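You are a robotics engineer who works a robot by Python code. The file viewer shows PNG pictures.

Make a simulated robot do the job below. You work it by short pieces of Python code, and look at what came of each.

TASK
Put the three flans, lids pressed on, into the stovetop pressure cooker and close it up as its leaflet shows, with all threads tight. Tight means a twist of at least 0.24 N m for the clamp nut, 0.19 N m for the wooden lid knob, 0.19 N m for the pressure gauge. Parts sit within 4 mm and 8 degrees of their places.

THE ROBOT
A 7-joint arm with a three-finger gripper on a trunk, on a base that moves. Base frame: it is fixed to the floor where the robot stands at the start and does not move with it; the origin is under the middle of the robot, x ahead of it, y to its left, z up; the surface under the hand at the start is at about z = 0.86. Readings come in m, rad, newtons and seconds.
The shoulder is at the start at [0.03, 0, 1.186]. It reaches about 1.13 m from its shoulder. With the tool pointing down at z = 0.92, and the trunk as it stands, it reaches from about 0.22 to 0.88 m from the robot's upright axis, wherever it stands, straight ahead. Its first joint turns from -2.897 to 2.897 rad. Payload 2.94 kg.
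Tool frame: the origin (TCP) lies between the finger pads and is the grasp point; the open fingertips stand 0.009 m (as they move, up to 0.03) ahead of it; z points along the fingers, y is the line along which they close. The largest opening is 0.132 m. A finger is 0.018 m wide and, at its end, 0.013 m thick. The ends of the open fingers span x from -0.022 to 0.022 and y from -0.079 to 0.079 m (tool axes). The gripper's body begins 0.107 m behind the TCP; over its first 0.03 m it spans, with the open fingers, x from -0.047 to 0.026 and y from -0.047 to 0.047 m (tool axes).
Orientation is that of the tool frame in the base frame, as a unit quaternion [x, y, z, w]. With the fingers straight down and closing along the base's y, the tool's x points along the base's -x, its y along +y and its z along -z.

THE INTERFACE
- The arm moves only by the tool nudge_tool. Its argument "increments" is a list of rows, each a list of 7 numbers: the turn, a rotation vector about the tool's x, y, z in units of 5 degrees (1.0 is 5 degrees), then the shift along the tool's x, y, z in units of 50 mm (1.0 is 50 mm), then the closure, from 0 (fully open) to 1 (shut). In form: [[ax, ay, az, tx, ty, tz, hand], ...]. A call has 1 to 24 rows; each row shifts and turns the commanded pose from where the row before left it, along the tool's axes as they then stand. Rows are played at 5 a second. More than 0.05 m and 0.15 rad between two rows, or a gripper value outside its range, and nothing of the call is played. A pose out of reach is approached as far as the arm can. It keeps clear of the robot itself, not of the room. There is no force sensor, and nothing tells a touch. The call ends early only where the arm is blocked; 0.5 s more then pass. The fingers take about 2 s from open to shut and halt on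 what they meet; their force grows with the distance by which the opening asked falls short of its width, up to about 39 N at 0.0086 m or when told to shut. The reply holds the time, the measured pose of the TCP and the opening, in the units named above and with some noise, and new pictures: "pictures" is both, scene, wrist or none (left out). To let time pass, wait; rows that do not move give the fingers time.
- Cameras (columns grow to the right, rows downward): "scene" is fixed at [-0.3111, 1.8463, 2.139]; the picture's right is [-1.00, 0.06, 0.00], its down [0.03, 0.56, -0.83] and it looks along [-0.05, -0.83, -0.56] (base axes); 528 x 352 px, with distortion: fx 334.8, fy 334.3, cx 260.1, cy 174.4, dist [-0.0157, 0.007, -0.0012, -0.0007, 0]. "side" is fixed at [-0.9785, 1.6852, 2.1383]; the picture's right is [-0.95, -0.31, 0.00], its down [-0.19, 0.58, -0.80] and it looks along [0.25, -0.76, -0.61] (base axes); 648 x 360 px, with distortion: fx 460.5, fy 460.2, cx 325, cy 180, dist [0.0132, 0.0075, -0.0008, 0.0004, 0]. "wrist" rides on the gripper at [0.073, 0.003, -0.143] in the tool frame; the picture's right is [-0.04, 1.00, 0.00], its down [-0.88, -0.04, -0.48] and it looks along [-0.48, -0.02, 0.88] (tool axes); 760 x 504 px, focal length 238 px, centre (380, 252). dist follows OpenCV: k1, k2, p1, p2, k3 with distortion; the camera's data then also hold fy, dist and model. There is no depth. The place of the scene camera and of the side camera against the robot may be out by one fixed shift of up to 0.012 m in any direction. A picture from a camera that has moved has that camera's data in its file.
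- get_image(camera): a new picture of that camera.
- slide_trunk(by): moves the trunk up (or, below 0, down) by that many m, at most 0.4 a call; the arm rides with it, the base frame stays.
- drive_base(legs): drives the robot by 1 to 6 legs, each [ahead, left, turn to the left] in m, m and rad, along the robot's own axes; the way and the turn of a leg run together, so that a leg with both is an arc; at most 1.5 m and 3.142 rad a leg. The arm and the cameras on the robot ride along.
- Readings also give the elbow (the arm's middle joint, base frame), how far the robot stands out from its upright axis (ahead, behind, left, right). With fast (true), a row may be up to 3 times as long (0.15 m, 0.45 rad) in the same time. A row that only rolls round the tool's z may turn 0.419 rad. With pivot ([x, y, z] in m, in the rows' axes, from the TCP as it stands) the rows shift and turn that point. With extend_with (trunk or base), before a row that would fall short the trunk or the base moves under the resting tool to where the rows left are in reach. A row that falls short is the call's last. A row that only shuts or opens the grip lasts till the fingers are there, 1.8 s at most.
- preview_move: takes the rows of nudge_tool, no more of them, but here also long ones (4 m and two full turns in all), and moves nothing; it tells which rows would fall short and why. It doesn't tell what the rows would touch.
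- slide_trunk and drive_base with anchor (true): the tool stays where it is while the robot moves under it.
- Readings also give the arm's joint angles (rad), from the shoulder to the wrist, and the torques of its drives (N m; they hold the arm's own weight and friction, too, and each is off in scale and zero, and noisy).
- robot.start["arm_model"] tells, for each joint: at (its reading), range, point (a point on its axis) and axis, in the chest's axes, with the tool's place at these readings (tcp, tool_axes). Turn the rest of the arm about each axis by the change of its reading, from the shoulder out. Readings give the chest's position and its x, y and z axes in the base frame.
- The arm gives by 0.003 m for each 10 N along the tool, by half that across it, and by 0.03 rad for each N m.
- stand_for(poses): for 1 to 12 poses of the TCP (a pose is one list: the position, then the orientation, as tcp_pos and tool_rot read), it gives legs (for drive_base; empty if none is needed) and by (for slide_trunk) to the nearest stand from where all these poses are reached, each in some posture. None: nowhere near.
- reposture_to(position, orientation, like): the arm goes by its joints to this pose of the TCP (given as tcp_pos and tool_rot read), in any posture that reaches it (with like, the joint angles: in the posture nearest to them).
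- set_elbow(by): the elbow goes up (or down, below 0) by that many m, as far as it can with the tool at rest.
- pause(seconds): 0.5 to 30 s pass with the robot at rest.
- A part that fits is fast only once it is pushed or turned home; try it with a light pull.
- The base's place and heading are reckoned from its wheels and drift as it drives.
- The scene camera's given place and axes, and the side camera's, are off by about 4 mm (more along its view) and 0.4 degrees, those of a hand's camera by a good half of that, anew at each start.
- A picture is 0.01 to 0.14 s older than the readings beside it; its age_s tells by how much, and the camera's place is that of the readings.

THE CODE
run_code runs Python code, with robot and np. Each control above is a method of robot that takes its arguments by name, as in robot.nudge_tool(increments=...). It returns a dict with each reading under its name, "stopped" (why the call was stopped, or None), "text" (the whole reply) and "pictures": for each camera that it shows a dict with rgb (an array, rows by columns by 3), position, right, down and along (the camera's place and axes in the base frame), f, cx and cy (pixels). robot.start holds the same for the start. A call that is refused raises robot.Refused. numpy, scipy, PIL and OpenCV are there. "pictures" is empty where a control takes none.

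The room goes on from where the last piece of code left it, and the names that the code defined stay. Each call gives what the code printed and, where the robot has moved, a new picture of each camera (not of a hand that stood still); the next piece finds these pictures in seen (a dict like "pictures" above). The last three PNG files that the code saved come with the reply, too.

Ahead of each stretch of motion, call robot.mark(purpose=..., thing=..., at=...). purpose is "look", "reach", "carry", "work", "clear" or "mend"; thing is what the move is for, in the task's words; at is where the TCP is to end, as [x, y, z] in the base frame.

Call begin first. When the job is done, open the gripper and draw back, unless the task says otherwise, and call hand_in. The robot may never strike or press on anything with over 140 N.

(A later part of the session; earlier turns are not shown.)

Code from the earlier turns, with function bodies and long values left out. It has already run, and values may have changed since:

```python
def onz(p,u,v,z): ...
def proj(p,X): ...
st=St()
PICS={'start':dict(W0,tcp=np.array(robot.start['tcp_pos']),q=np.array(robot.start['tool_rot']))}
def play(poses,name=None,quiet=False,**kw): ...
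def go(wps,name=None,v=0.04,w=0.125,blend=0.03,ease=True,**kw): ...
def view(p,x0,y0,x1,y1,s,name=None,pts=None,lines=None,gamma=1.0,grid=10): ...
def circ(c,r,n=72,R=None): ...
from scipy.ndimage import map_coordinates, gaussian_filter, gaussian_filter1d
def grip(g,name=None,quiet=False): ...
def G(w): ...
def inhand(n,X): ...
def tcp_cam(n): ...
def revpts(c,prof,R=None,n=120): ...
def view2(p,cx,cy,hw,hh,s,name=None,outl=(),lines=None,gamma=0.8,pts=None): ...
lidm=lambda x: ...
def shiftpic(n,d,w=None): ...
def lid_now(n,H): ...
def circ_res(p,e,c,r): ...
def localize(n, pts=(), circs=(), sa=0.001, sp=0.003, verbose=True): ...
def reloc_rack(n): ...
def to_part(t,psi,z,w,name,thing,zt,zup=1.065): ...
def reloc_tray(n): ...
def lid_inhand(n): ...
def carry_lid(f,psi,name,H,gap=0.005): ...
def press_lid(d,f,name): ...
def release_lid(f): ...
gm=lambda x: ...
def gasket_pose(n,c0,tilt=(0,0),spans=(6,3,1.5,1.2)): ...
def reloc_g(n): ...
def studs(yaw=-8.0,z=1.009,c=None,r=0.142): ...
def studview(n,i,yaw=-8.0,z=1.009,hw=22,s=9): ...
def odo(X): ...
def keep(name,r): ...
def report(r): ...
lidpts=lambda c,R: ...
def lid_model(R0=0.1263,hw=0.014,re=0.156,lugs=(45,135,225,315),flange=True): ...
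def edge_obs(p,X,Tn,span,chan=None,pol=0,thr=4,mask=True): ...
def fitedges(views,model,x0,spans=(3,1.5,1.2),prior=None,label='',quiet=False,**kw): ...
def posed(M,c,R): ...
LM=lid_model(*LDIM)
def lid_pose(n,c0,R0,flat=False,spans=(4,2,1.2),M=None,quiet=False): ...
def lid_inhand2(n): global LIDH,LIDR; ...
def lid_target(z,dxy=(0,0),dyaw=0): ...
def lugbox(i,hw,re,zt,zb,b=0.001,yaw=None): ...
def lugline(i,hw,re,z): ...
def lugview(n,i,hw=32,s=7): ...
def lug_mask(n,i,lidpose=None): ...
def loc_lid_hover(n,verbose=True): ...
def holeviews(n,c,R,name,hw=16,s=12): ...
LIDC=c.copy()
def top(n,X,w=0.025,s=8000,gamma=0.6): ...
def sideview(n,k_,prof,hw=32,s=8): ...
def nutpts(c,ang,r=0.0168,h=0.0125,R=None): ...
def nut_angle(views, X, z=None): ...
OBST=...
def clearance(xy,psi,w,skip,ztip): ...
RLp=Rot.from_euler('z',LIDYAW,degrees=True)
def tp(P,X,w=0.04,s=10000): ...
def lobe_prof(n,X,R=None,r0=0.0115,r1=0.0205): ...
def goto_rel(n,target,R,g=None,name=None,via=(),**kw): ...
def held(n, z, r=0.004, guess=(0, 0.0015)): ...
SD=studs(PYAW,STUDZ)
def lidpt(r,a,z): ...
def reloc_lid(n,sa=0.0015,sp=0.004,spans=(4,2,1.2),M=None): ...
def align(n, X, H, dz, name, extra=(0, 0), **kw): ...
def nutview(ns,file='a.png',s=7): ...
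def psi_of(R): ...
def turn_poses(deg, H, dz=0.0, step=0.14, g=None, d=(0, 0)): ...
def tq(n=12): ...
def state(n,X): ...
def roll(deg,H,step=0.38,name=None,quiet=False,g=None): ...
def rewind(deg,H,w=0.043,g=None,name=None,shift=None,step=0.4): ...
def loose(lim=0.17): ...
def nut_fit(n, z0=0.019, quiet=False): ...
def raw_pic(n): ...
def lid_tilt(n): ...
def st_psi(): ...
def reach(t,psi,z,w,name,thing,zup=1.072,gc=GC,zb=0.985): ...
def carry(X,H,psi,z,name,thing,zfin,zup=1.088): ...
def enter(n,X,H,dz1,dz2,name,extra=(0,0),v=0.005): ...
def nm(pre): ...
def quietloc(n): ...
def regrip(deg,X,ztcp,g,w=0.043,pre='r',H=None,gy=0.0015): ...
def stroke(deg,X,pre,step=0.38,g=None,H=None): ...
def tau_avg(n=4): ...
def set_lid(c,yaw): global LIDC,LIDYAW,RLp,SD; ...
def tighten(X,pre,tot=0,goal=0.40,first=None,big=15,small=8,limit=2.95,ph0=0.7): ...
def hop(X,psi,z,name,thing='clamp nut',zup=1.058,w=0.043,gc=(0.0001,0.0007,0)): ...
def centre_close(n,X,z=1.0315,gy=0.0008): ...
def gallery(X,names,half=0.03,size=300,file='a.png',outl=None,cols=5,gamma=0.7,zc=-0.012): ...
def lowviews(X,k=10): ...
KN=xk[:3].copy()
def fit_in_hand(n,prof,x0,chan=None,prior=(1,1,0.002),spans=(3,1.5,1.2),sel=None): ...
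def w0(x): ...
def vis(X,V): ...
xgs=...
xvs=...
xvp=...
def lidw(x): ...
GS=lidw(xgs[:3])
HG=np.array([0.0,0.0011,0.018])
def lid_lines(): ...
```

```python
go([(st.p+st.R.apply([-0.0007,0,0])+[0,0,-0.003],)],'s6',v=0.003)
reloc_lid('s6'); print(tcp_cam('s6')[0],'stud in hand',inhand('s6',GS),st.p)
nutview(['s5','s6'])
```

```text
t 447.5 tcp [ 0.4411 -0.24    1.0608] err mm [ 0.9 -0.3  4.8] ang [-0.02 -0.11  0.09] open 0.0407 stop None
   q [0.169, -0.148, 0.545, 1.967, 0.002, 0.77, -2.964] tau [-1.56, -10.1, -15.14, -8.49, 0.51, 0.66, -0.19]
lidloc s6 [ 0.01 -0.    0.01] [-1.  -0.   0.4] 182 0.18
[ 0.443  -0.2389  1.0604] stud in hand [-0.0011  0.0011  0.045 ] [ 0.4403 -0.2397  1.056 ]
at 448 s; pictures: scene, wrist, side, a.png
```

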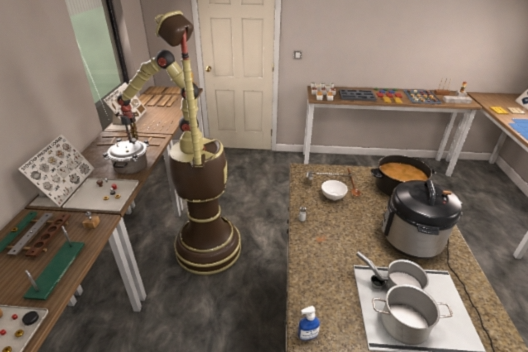

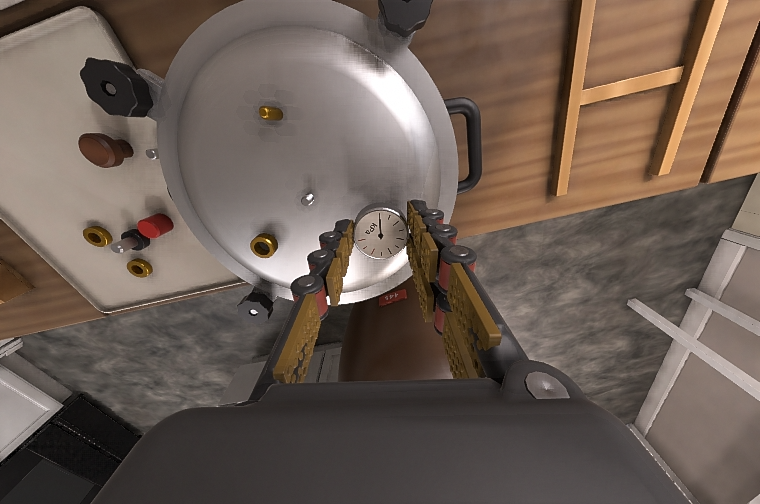

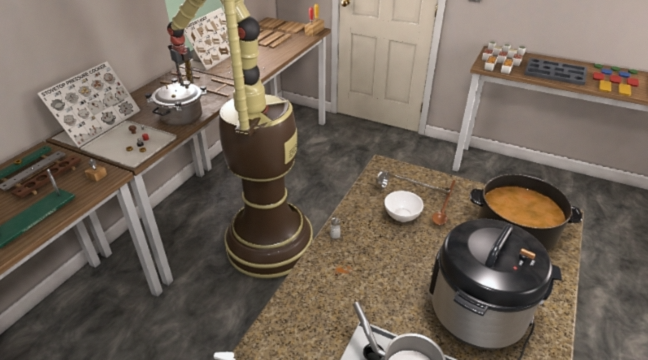

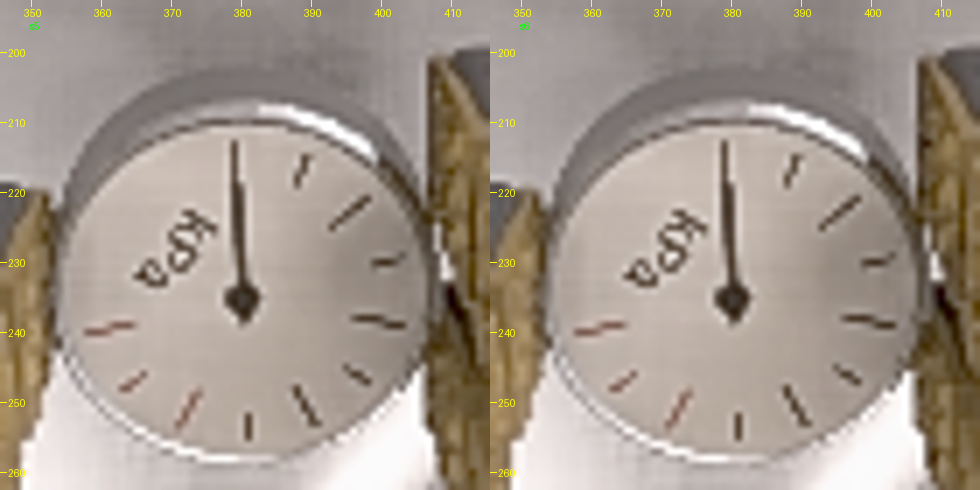

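```python
robot.mark(purpose='work',thing='pressure gauge',at=[float(GS[0]),float(GS[1]),1.056])
HH=np.array([-0.0001,0.0006,0])
ns=['s6',stroke(170,GS,'s',0.33)]
if loose(0.2): ns.append(stroke(167,GS,'s',0.33))
nutview(ns)
```

```text
s_71 t 449.8 tcp [ 0.4413 -0.2408  1.0596] axis [0.0001 0.0013 0.0442] lag -0.1 q7 0.009 tau [-0.04, -10.27, -15.58, -8.7, -0.27, 0.72, -0.33] open 0.0407
s_72 t 452.0 tcp [ 0.4425 -0.2383  1.059 ] axis [-0.0011  0.0012  0.0436] lag -0.03 q7 2.918 tau [-1.03, -11.64, -17.47, -9.54, 0.22, 1.18, -0.23] open 0.0407
at 452 s; pictures: scene, wrist, side, a.png
```

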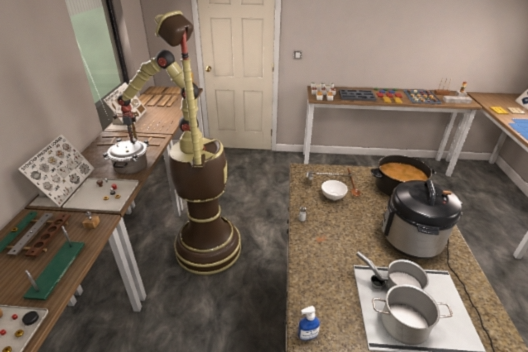

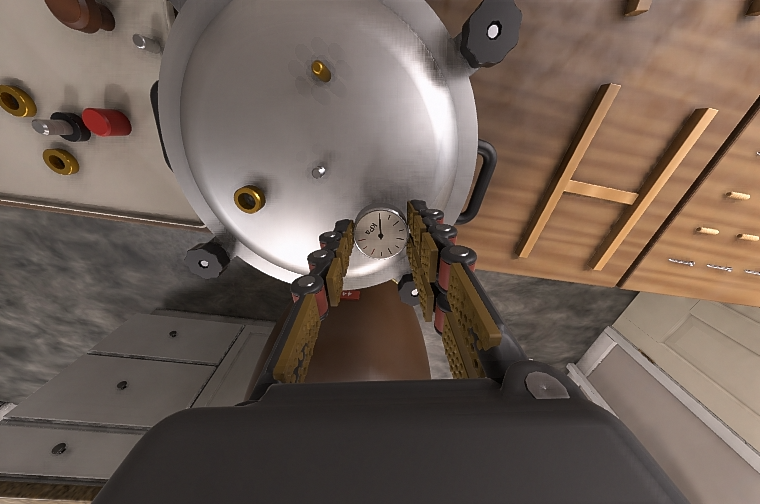

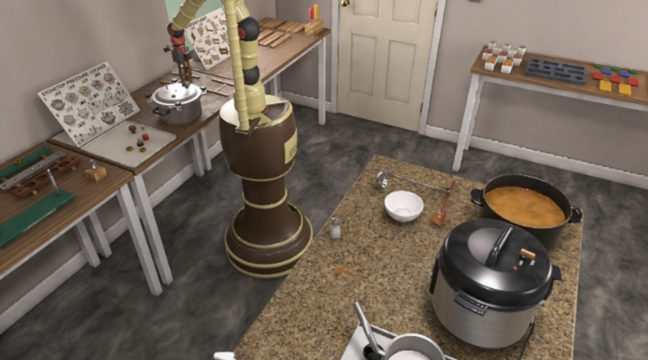

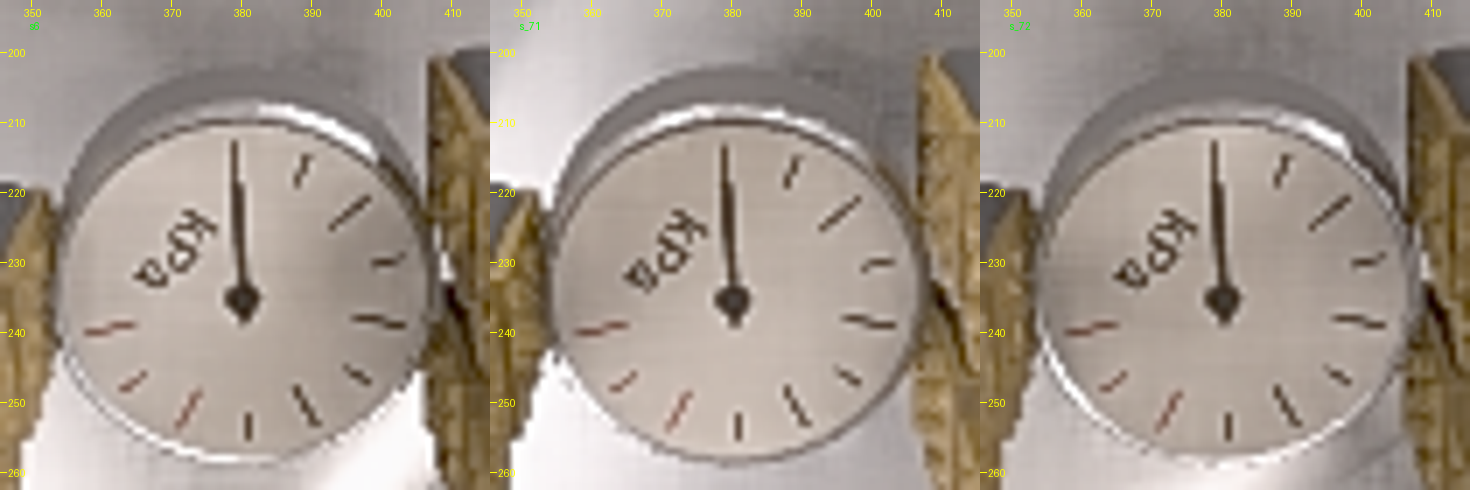

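```python
def needle(n,z=0.017):
    p,R=tcp_cam(n); P=PICS[n]; g=P['rgb'].astype(float).mean(2)
    sub=gaussian_filter(g,1.3)[226:246,372:389]; v,u=np.unravel_index(sub.argmin(),sub.shape); c=onz(P,u+372,v+226,p[2]-z)
    a=np.radians(np.arange(0,360,0.5)); rr=np.arange(0.004,0.015,0.0005)
    X=c+R.apply(np.stack([np.outer(np.cos(a),rr),np.outer(np.sin(a),rr),np.zeros((len(a),len(rr)))],-1).reshape(-1,3))
    q=proj(P,X); V=map_coordinates(g,[q[:,1],q[:,0]],order=1).reshape(len(a),-1).mean(1)
    return float(np.degrees(a[gaussian_filter1d(V,3,mode='wrap').argmin()]))
GG=G(0.035)
n=regrip(337,GS,1.057,GG,w=0.051,gy=0.001); print('needle',needle(n))
ns=[stroke(170,GS,'s')]; print('needle',needle(ns[-1]))
if loose(0.2): ns.append(stroke(167,GS,'s')); print('needle',needle(ns[-1]))
nutview([n]+ns)
```

```text
regrip: axis in hand [0.0003 0.0004 0.0409] shift [0.  0.  0.5] open 0.0416
needle 333.5
s_74 t 459.4 tcp [ 0.4424 -0.2406  1.0563] axis [0.0013 0.0009 0.0409] lag 0.03 q7 0.005 tau [0.38, -12.78, -19.09, -11.01, 0.1, 1.97, -0.2] open 0.0413
needle 334.5
s_75 t 461.4 tcp [ 0.4414 -0.2388  1.0555] axis [0.0002 0.0007 0.0401] lag -0.39 q7 2.93 tau [-0.83, -13.56, -22.06, -13.69, 0.06, 0.77, -0.36] open 0.0413
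needle 334.0
at 461 s; pictures: scene, wrist, side, a.png
```

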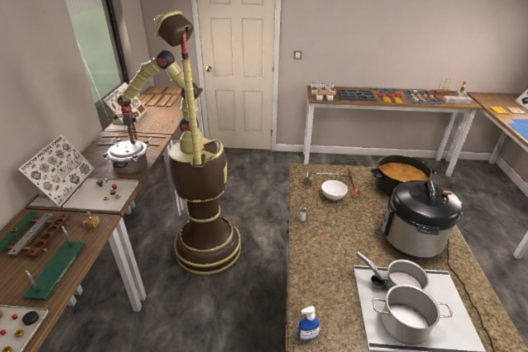

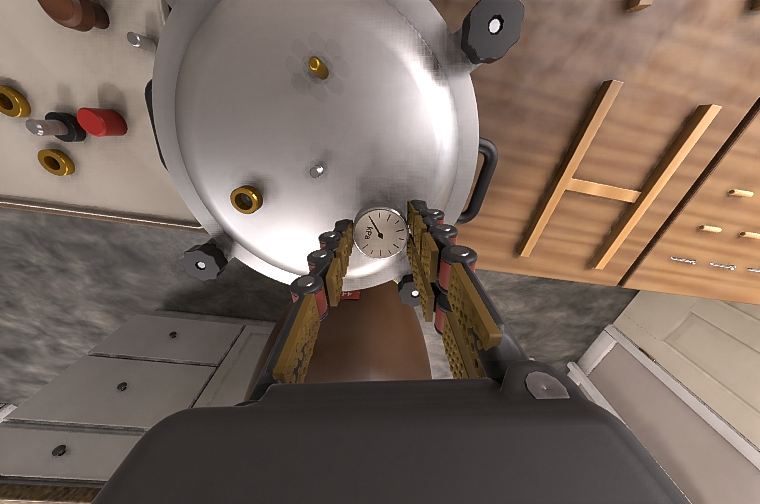

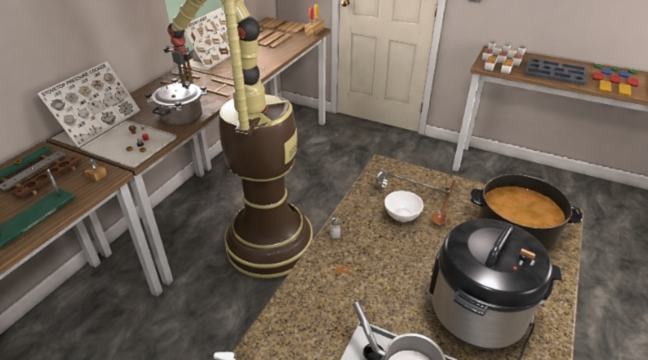

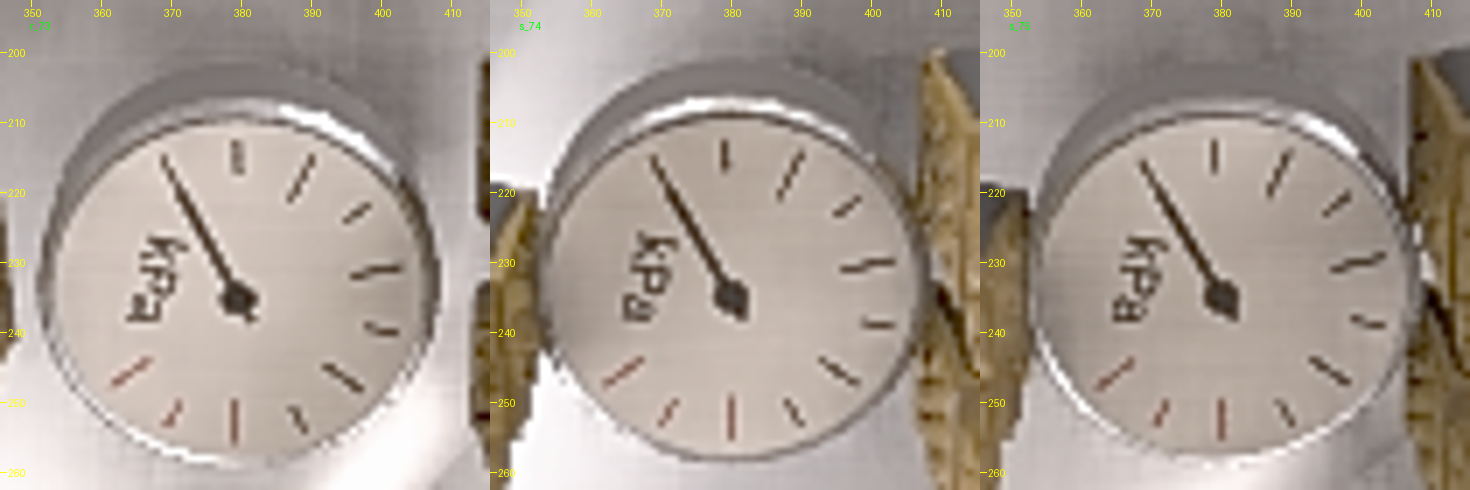

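```python
def free(lim=0.14): return st.last['joint torques'][6]+0.15<lim
n=regrip(337,GS,1.056,GG,w=0.051,gy=0.0008); n0=needle(n); print('needle',n0); ns=[]
for a in (190,147):
    ns.append(stroke(a,GS,'s',0.34)); k=needle(ns[-1]); print('needle',k)
    if not free() or abs(k-n0)>5: break
nutview([n]+ns)
```

```text
regrip: axis in hand [0.0015 0.0006 0.0419] shift [ 1.1  0.  -1. ] open 0.0409
needle 312.0
s_77 t 469.3 tcp [ 0.4411 -0.2403  1.0562] axis [-0.0001  0.0009  0.0408] lag -0.18 q7 0.356 tau [0.34, -12.51, -19.26, -12.06, 0.06, 0.48, -0.13] open 0.041
needle 313.0
s_78 t 471.3 tcp [ 0.4424 -0.2384  1.0557] axis [-0.001   0.001   0.0403] lag -0.06 q7 2.92 tau [-1.21, -12.48, -20.28, -12.88, 0.43, 0.84, -0.11] open 0.041
needle 309.5
at 471 s; pictures: scene, wrist, side, a.png
```

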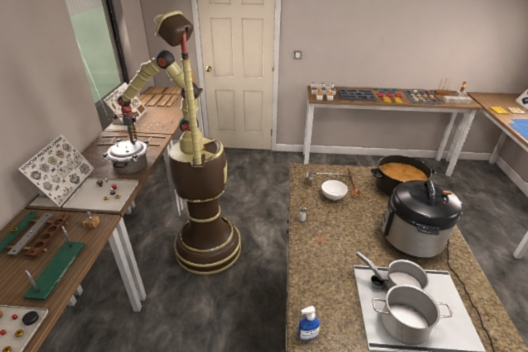

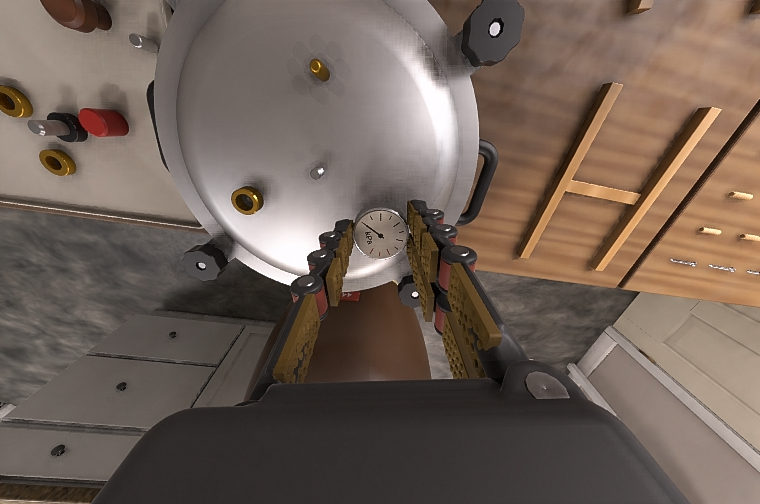

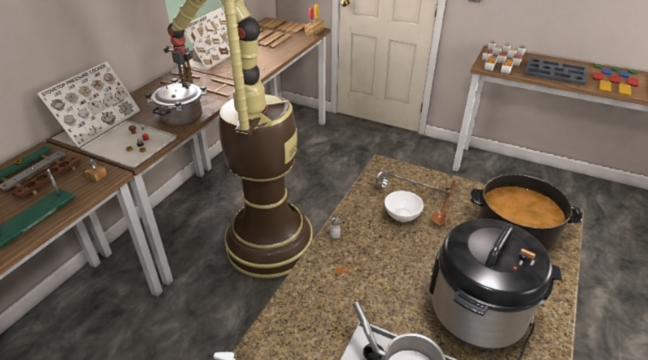

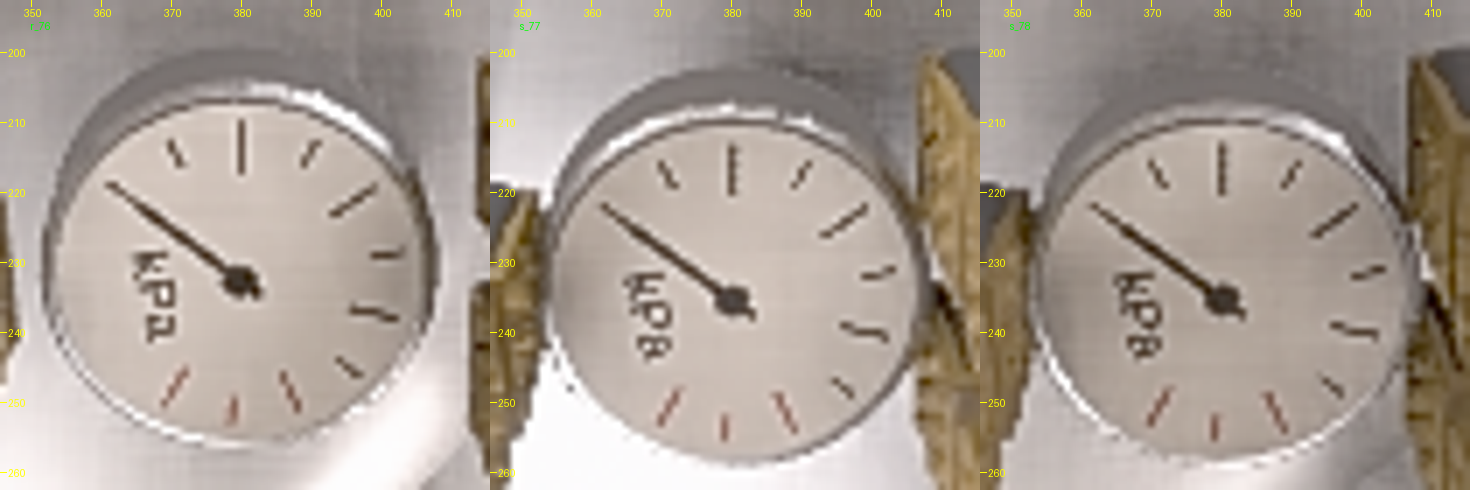

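```python
def tighten2(X,pre,slip,goal=0.35,first=None,big=20,small=8,limit=2.95,thr=0.2):
    ns=[]; T=[]; tot=0; s0=None
    while True:
        a=first if (first and not T) else (big if (not T or T[-1]<thr) else small)
        if st.last['joint angles'][6]+np.radians(a)>limit: print('wrist range used up'); break
        ns.append(stroke(a,X,pre,0.14 if a<25 else 0.3)); tot+=a; T.append(st.last['joint torques'][6]+0.15)
        s=slip(ns[-1]) if slip else 0; s0=s if s0 is None else s0
        print('     turned',tot,'twist',round(T[-1],2),'mark',round(s,1))
        if T[-1]>goal+0.08 or (len(T)>1 and (T[-1]+T[-2])/2>goal-0.02) or abs((s-s0+180)%360-180)>7: break
    return ns
n=regrip(270,GS,1.0555,1.0,w=0.051,gy=0.0008); print('needle',needle(n))
ns=tighten2(GS,'s',needle,first=55)
nutview(([n]+ns)[-6:])
```

```text
regrip: axis in hand [-0.0002  0.0015  0.0404] shift [-0.6  0.   0. ] open 0.0409
needle 222.0
s_80 t 477.7 tcp [ 0.442  -0.2407  1.0564] axis [-0.0004  0.0012  0.041 ] lag 0.24 q7 -0.838 tau [0.49, -12.52, -19.26, -12.42, 0.06, 0.69, 0.08] open 0.0409
     turned 55 twist 0.23 mark 220.0
s_81 t 478.3 tcp [ 0.4419 -0.2408  1.0564] axis [-0.0004  0.0012  0.041 ] lag 0.39 q7 -0.702 tau [0.41, -11.77, -18.98, -11.84, 0.23, 0.79, 0.05] open 0.0409
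     turned 63 twist 0.2 mark 220.0
s_82 t 478.8 tcp [ 0.4418 -0.2407  1.0565] axis [-0.0003  0.0011  0.0411] lag 0.58 q7 -0.565 tau [0.04, -11.84, -18.92, -11.55, 0.32, 0.71, 0.0] open 0.0409
     turned 71 twist 0.15 mark 220.0
s_83 t 479.7 tcp [ 0.4408 -0.2408  1.0563] axis [-0.001   0.0013  0.0409] lag 0.99 q7 -0.22 tau [0.36, -12.27, -19.02, -12.06, 0.51, 0.43, 0.34] open 0.0409
     turned 91 twist 0.49 mark 203.5
at 480 s; pictures: scene, wrist, side, a.png
```

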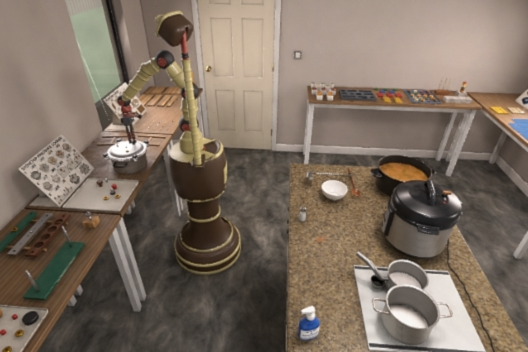

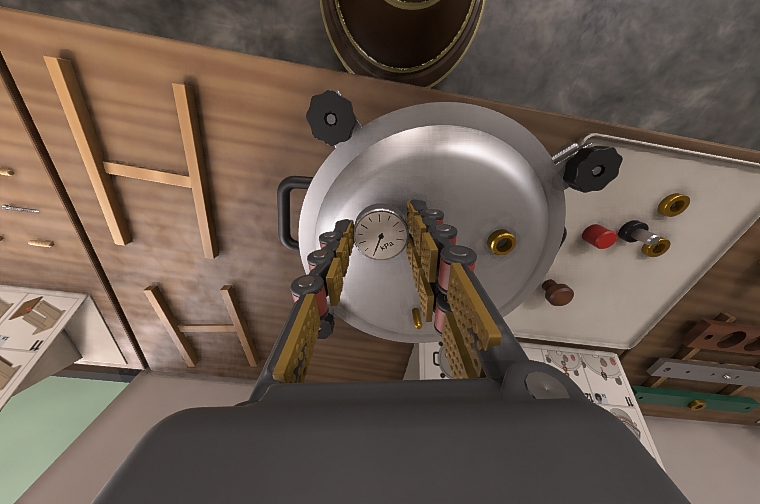

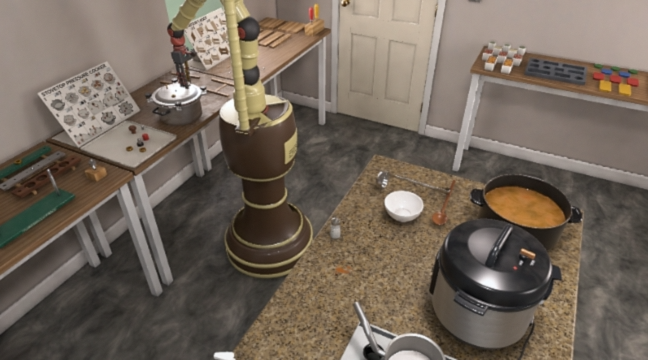

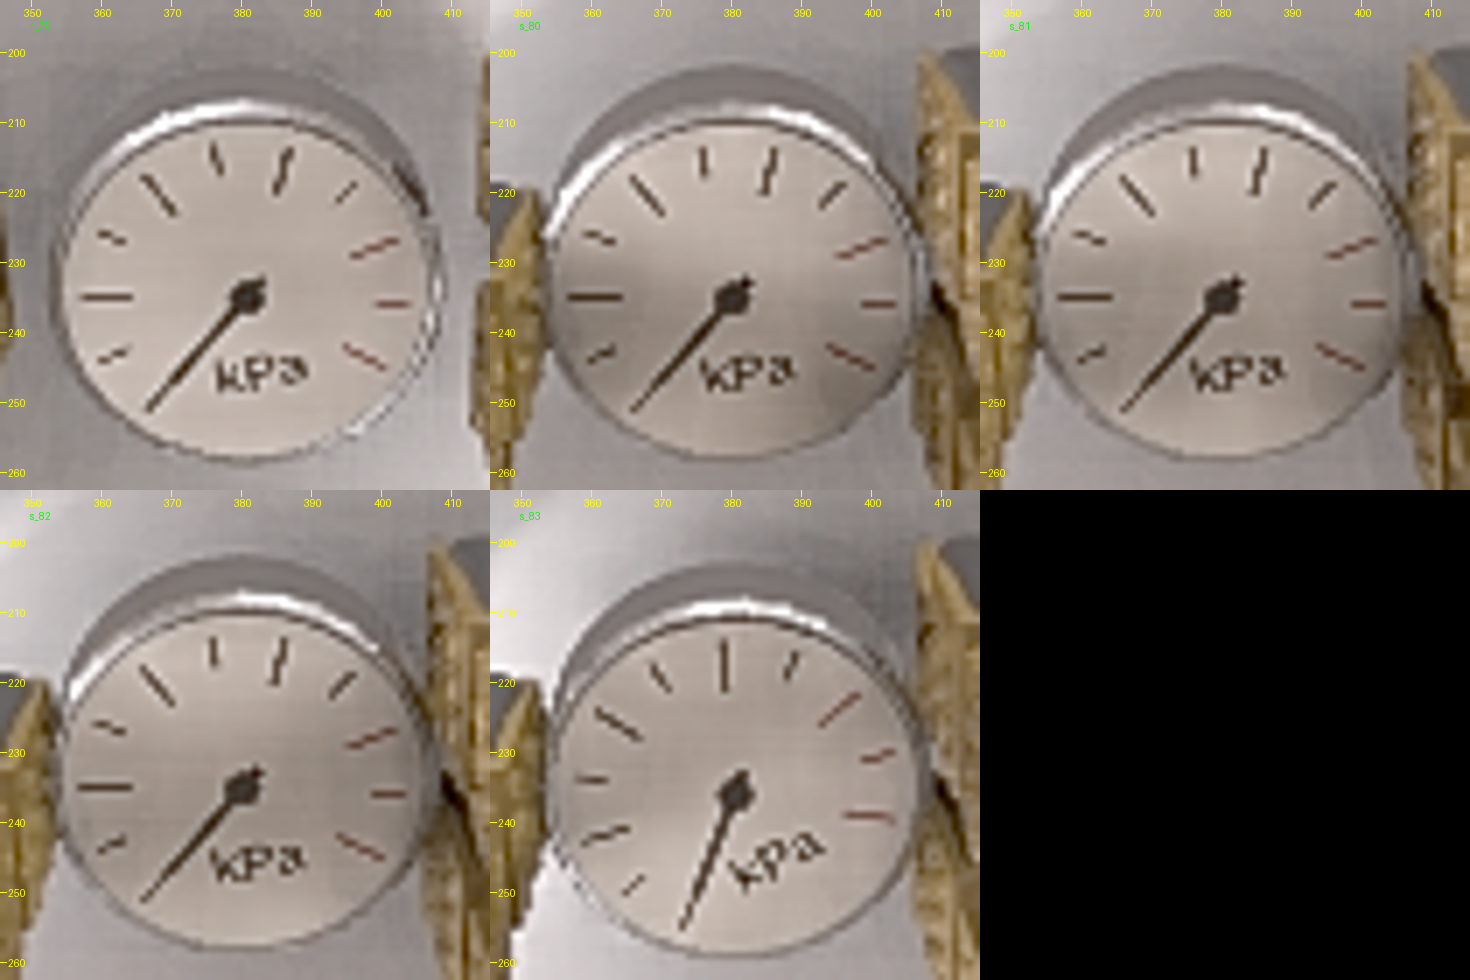

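```python
robot.mark(purpose='clear',thing='pressure gauge',at=[float(st.p[0]),float(st.p[1]),1.09])
grip(G(0.051),'s7'); lid_tilt('s7'); print(needle('s7'), st_psi())
print(clearance(KN,90,0.051,['knob'],0.889))
OFF=np.array([0.0003,-0.0015,0.0003])
reach(KN,90,0.9205,0.051,'t1','wooden lid knob',zup=1.088,zb=1.02,gc=np.array([0,0.0011,0]))
KP=[(0.015,0),(0.0186,-0.004),(0.0186,-0.0149)]
print(tcp_cam('t1')[0],inhand('t1',KN))
hx=fit_in_hand('t1',KP,inhand('t1',KN),chan='sat',prior=(1,1,0.0005))
p,R=tcp_cam('t1'); view2('t1',380,232,50,45,9,'a.png',outl=[p+R.apply(revpts(hx,[(r,-z) for r,z in KP]))],pts=[p+R.apply(hx)])
```

```text
t 480.4 tcp [ 0.4398 -0.2413  1.0563] err mm [-0.6 -0.5  0.8] ang [-0.11 -0.   -0.04] open 0.0504 stop None
   q [0.171, -0.148, 0.557, 1.965, -0.002, 0.764, -0.202] tau [-0.89, -12.13, -20.9, -14.7, 0.23, -0.1, -0.18]
s7 lid [ 0.4808 -0.1918  0.9906] [ 0.01 -0.09 -9.13]
200.0 2.0000000000000138
(np.float64(0.041334554241989424), 'red')
t 484.4 tcp [0.6105 0.0517 0.9227] err mm [0.6 0.3 1.9] ang [-0.   -0.16  0.22] open 0.0506 stop None
   q [-0.367, 0.452, 0.532, 1.426, 0.0, 0.724, -1.206] tau [-0.05, -23.99, -25.48, -13.91, 0.28, -0.09, -0.25]
[0.6118 0.0525 0.9231] [-0.0003  0.0033  0.0218]
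t1 fit [-0.0003  0.0027  0.0208] [(119, 0.11)]
at 484 s; pictures: scene, wrist, side, a.png
```

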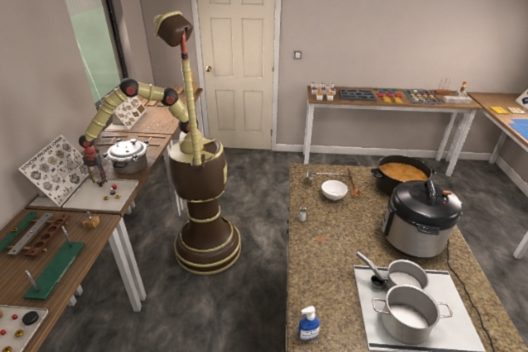

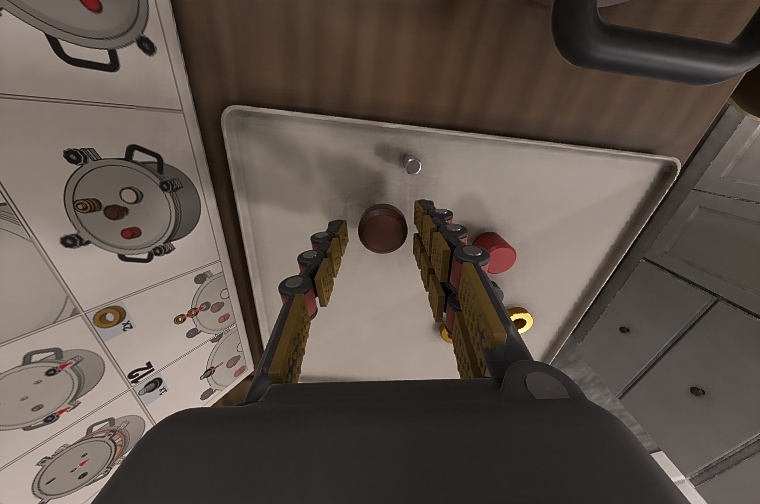

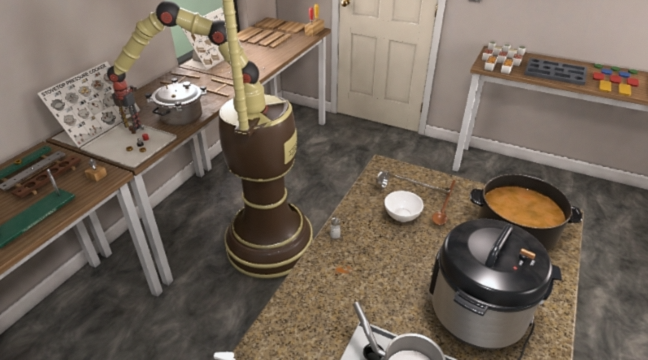

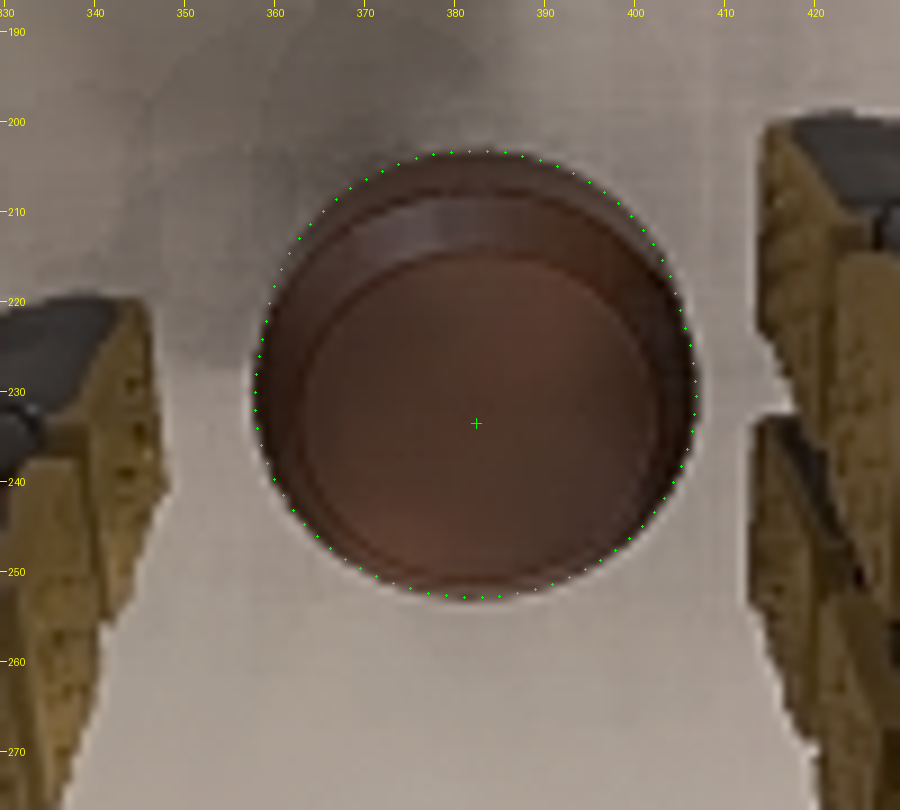

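```python
p=st.p+st.R.apply([0,0.0016,0.002]); g0=st.g
play([(p,st.R,g0),(p,st.R,G(0.045)),(p,st.R,1.0),(p,st.R,1.0)],'t2')
KP=[(0.015,0),(0.0188,-0.004),(0.0188,-0.0149)]
zk=odo(st.last['tcp_pos'])[2]-KN[2]; print(zk, tcp_cam('t2')[0])
HK=fit_in_hand('t2',KP,[0,0.0011,0.0193],chan='sat',prior=(1,1,0.0003))
OBST.pop('knob')
CS=lidw([0,0,0.0254]); print(CS)
OFF=np.array([-0.0006,-0.0018,-0.0005])
carry(CS,HK,160,1.0790,'t3','wooden lid knob',1.065,zup=1.108)
reloc_lid('t3'); print(tcp_cam('t3')[0],'stud in hand',inhand('t3',CS),st.p); lid_tilt('t3')
HK=fit_in_hand('t3',KP,HK,chan='sat',prior=(1,1,0.0003))
view('t3',150,60,600,360,3,'b.png',lines=lid_lines(),gamma=0.9)
p,R=tcp_cam('t3'); view2('t3',380,232,50,45,7,'a.png',outl=[p+R.apply(revpts(HK,[(r,-z) for r,z in KP]))],pts=[p+R.apply(HK)])
```

```text
t 486.4 tcp [0.6077 0.05   0.9205] err mm [-0.6 -1.4  1.7] ang [-0.24 -0.24  0.22] open 0.0372 stop None
   q [-0.368, 0.449, 0.538, 1.433, -0.009, 0.714, -1.197] tau [-0.48, -24.19, -26.13, -13.78, 0.2, -0.19, -0.15]
0.019257737662316088 [0.6101 0.0508 0.9203]
t2 fit [-0.0022  0.001   0.0191] [(70, 0.11)]
[ 0.4812 -0.1915  1.0169]
t 489.6 tcp [ 0.4812 -0.1944  1.0784] err mm [-1.9 -1.3 -0.1] ang [-0.25 -0.07 -0.14] open 0.0372 stop None
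   q [0.051, -0.096, 0.525, 1.869, -0.003, 0.838, -2.834] tau [-0.95, -14.33, -22.1, -14.82, 0.22, -0.32, -0.13]
lidloc t3 [-0.01  0.   -0.02] [-1.2 -1.   0. ] 197 0.11
[ 0.4825 -0.1919  1.0781] stud in hand [-0.0015 -0.0001  0.0612] [ 0.4831 -0.1931  1.0785]
t3 lid [ 0.4824 -0.1908  0.9914] [ 0.24 -0.01 -8.72]
t3 fit [-0.0022  0.0011  0.0192] [(75, 0.1)]
at 490 s; pictures: scene, wrist, side, b.png, a.png
```

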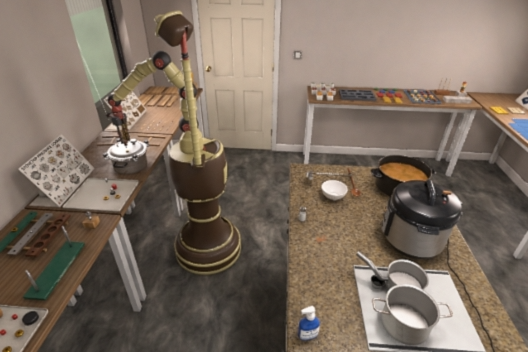

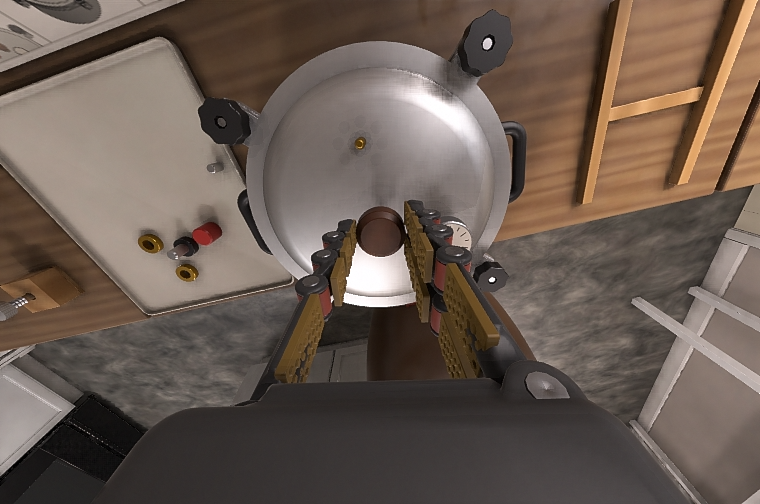

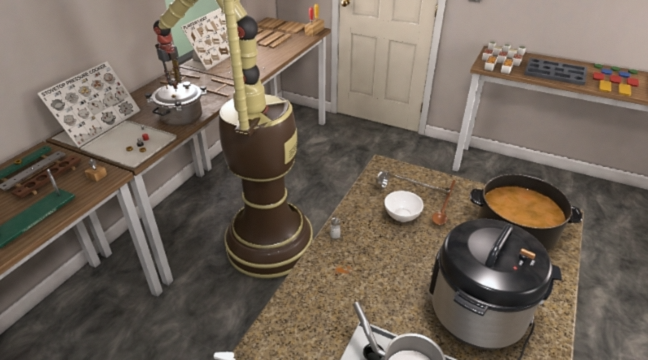

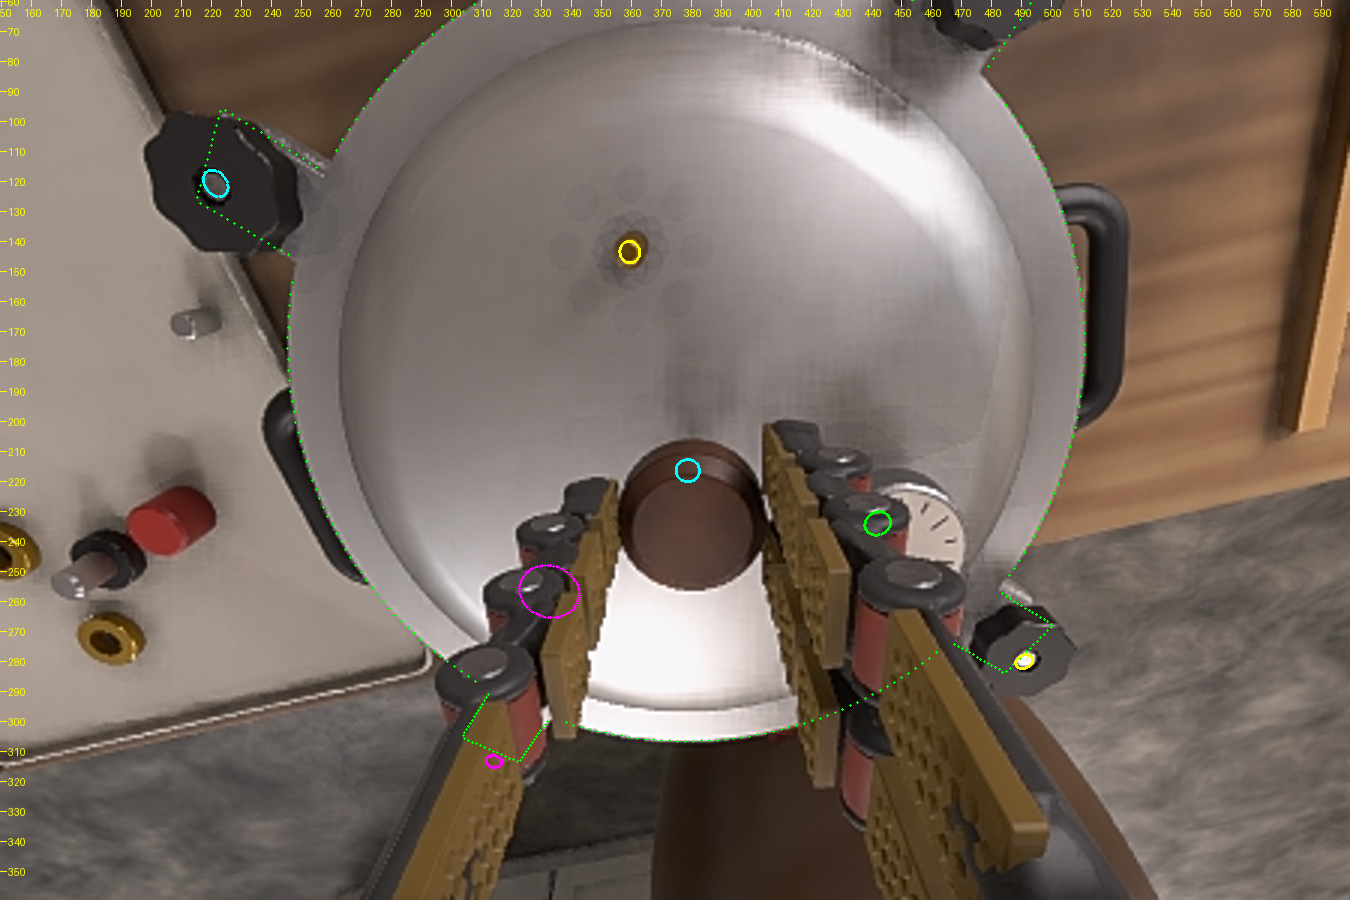

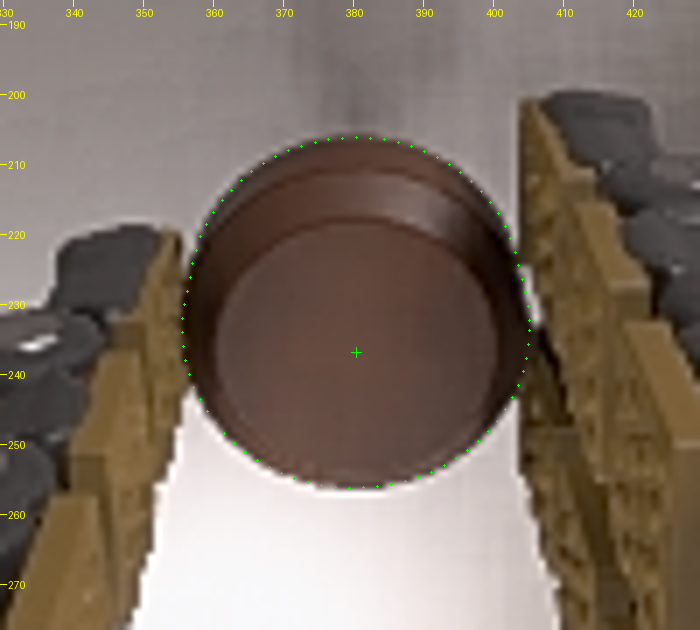

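```python
enter('t3',CS,HK+[0,0,0.0372],0.002,0.002,'t4',v=0.004)
reloc_lid('t4'); print(tcp_cam('t4')[0],'stud in hand',inhand('t4',CS),st.p)
```

```text
move [1.1 0.8 0. ]
t 490.5 tcp [ 0.4833 -0.1923  1.0743] err mm [-0.9  0.  -0.2] ang [-0.13 -0.09 -0.25] open 0.0372 stop None
   q [0.049, -0.086, 0.529, 1.862, -0.003, 0.833, -2.833] tau [-1.03, -14.35, -22.05, -15.14, 0.16, -0.27, -0.09]
lidloc t4 [ 0.01 -0.02 -0.02] [0.1 1.6 1.3] 198 0.11
[ 0.4853 -0.1913  1.0752] stud in hand [-0.0038  0.0014  0.0583] [ 0.4842 -0.1923  1.0745]
at 491 s; pictures: scene, wrist, side
```

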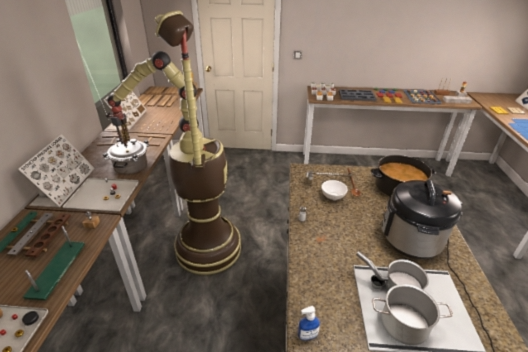

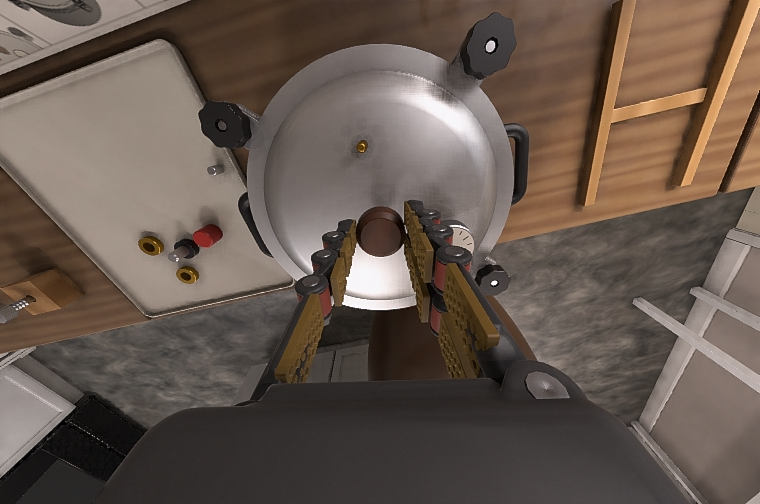

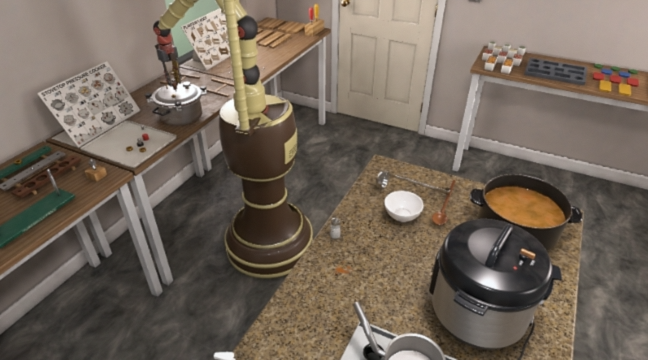

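```python
enter('t4',CS,HK+[-0.0004,0,0.0372],0.0008,0.0044,'t5',v=0.003)
reloc_lid('t5'); print(tcp_cam('t5')[0],'stud in hand',inhand('t5',CS),st.p)
fit_in_hand('t5',KP,HK,chan='sat',prior=(1,1,0.0003))
```

```text
move [-1.2  0.   0. ]
t 491.4 tcp [ 0.482  -0.193   1.0711] err mm [-1.  -0.7  1.8] ang [-0.13 -0.09 -0.14] open 0.0372 stop None
   q [0.049, -0.084, 0.534, 1.868, -0.002, 0.822, -2.833] tau [-0.13, -14.18, -21.72, -15.29, 0.23, -0.4, -0.18]
lidloc t5 [-0.01 -0.01 -0.01] [-0.4 -0.4 -0.7] 200 0.19
[ 0.4843 -0.191   1.0704] stud in hand [-0.0027  0.0013  0.0535] [ 0.483  -0.1923  1.0693]
t5 fit [-0.0022  0.001   0.0192] [(75, 0.11)]
at 491 s; pictures: scene, wrist, side
```

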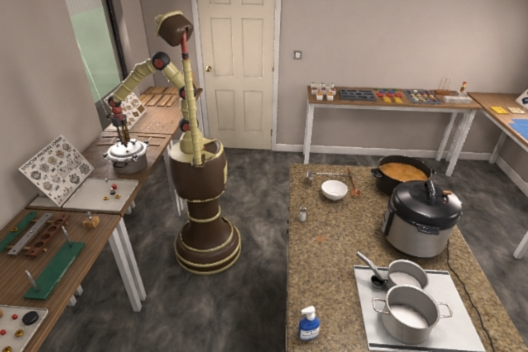

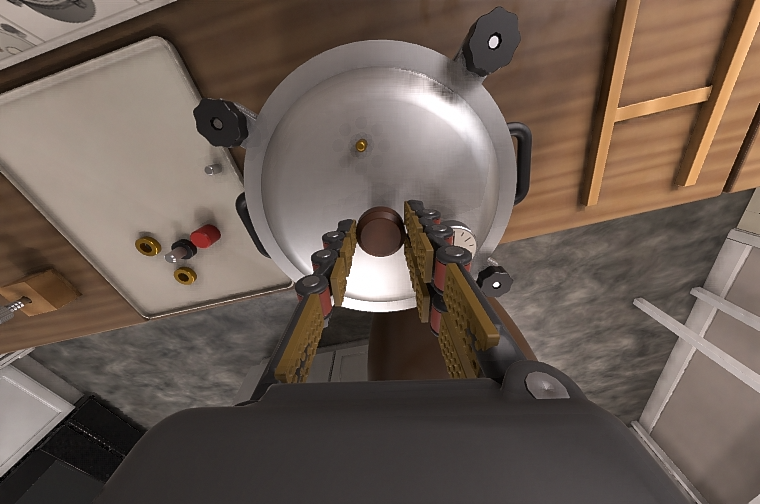

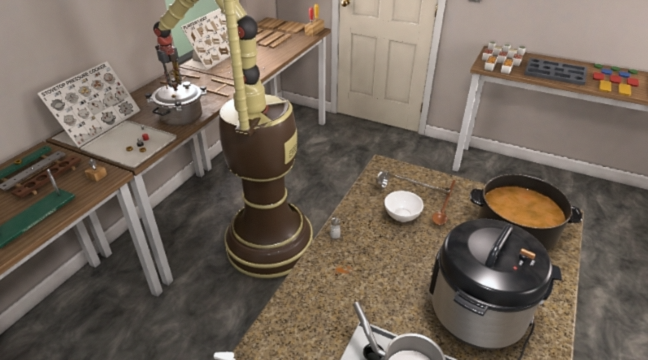

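```python
go([(st.p+[0,0,-0.0068],)],'t6',v=0.004)
reloc_lid('t6'); print(tcp_cam('t6')[0],'stud in hand',inhand('t6',CS),st.p)
fit_in_hand('t6',KP,HK,chan='sat',prior=(1,1,0.0003))
view2('t6',400,232,80,50,7,'a.png')
```

```text
t 492.1 tcp [ 0.4832 -0.1925  1.0669] err mm [ 0.2 -0.2  4.4] ang [-0.13 -0.09 -0.14] open 0.0372 stop None
   q [0.047, -0.077, 0.538, 1.866, -0.003, 0.813, -2.833] tau [-1.58, -12.2, -19.49, -14.29, 0.53, -1.58, -0.13]
lidloc t6 [-0.01 -0.01  0.  ] [-0.5  0.6  0.3] 206 0.11
[ 0.4831 -0.191   1.0669] stud in hand [-0.0018  0.001   0.05  ] [ 0.483  -0.1923  1.0625]
t6 fit [-0.0022  0.001   0.0193] [(76, 0.12)]
at 492 s; pictures: scene, wrist, side, a.png
```

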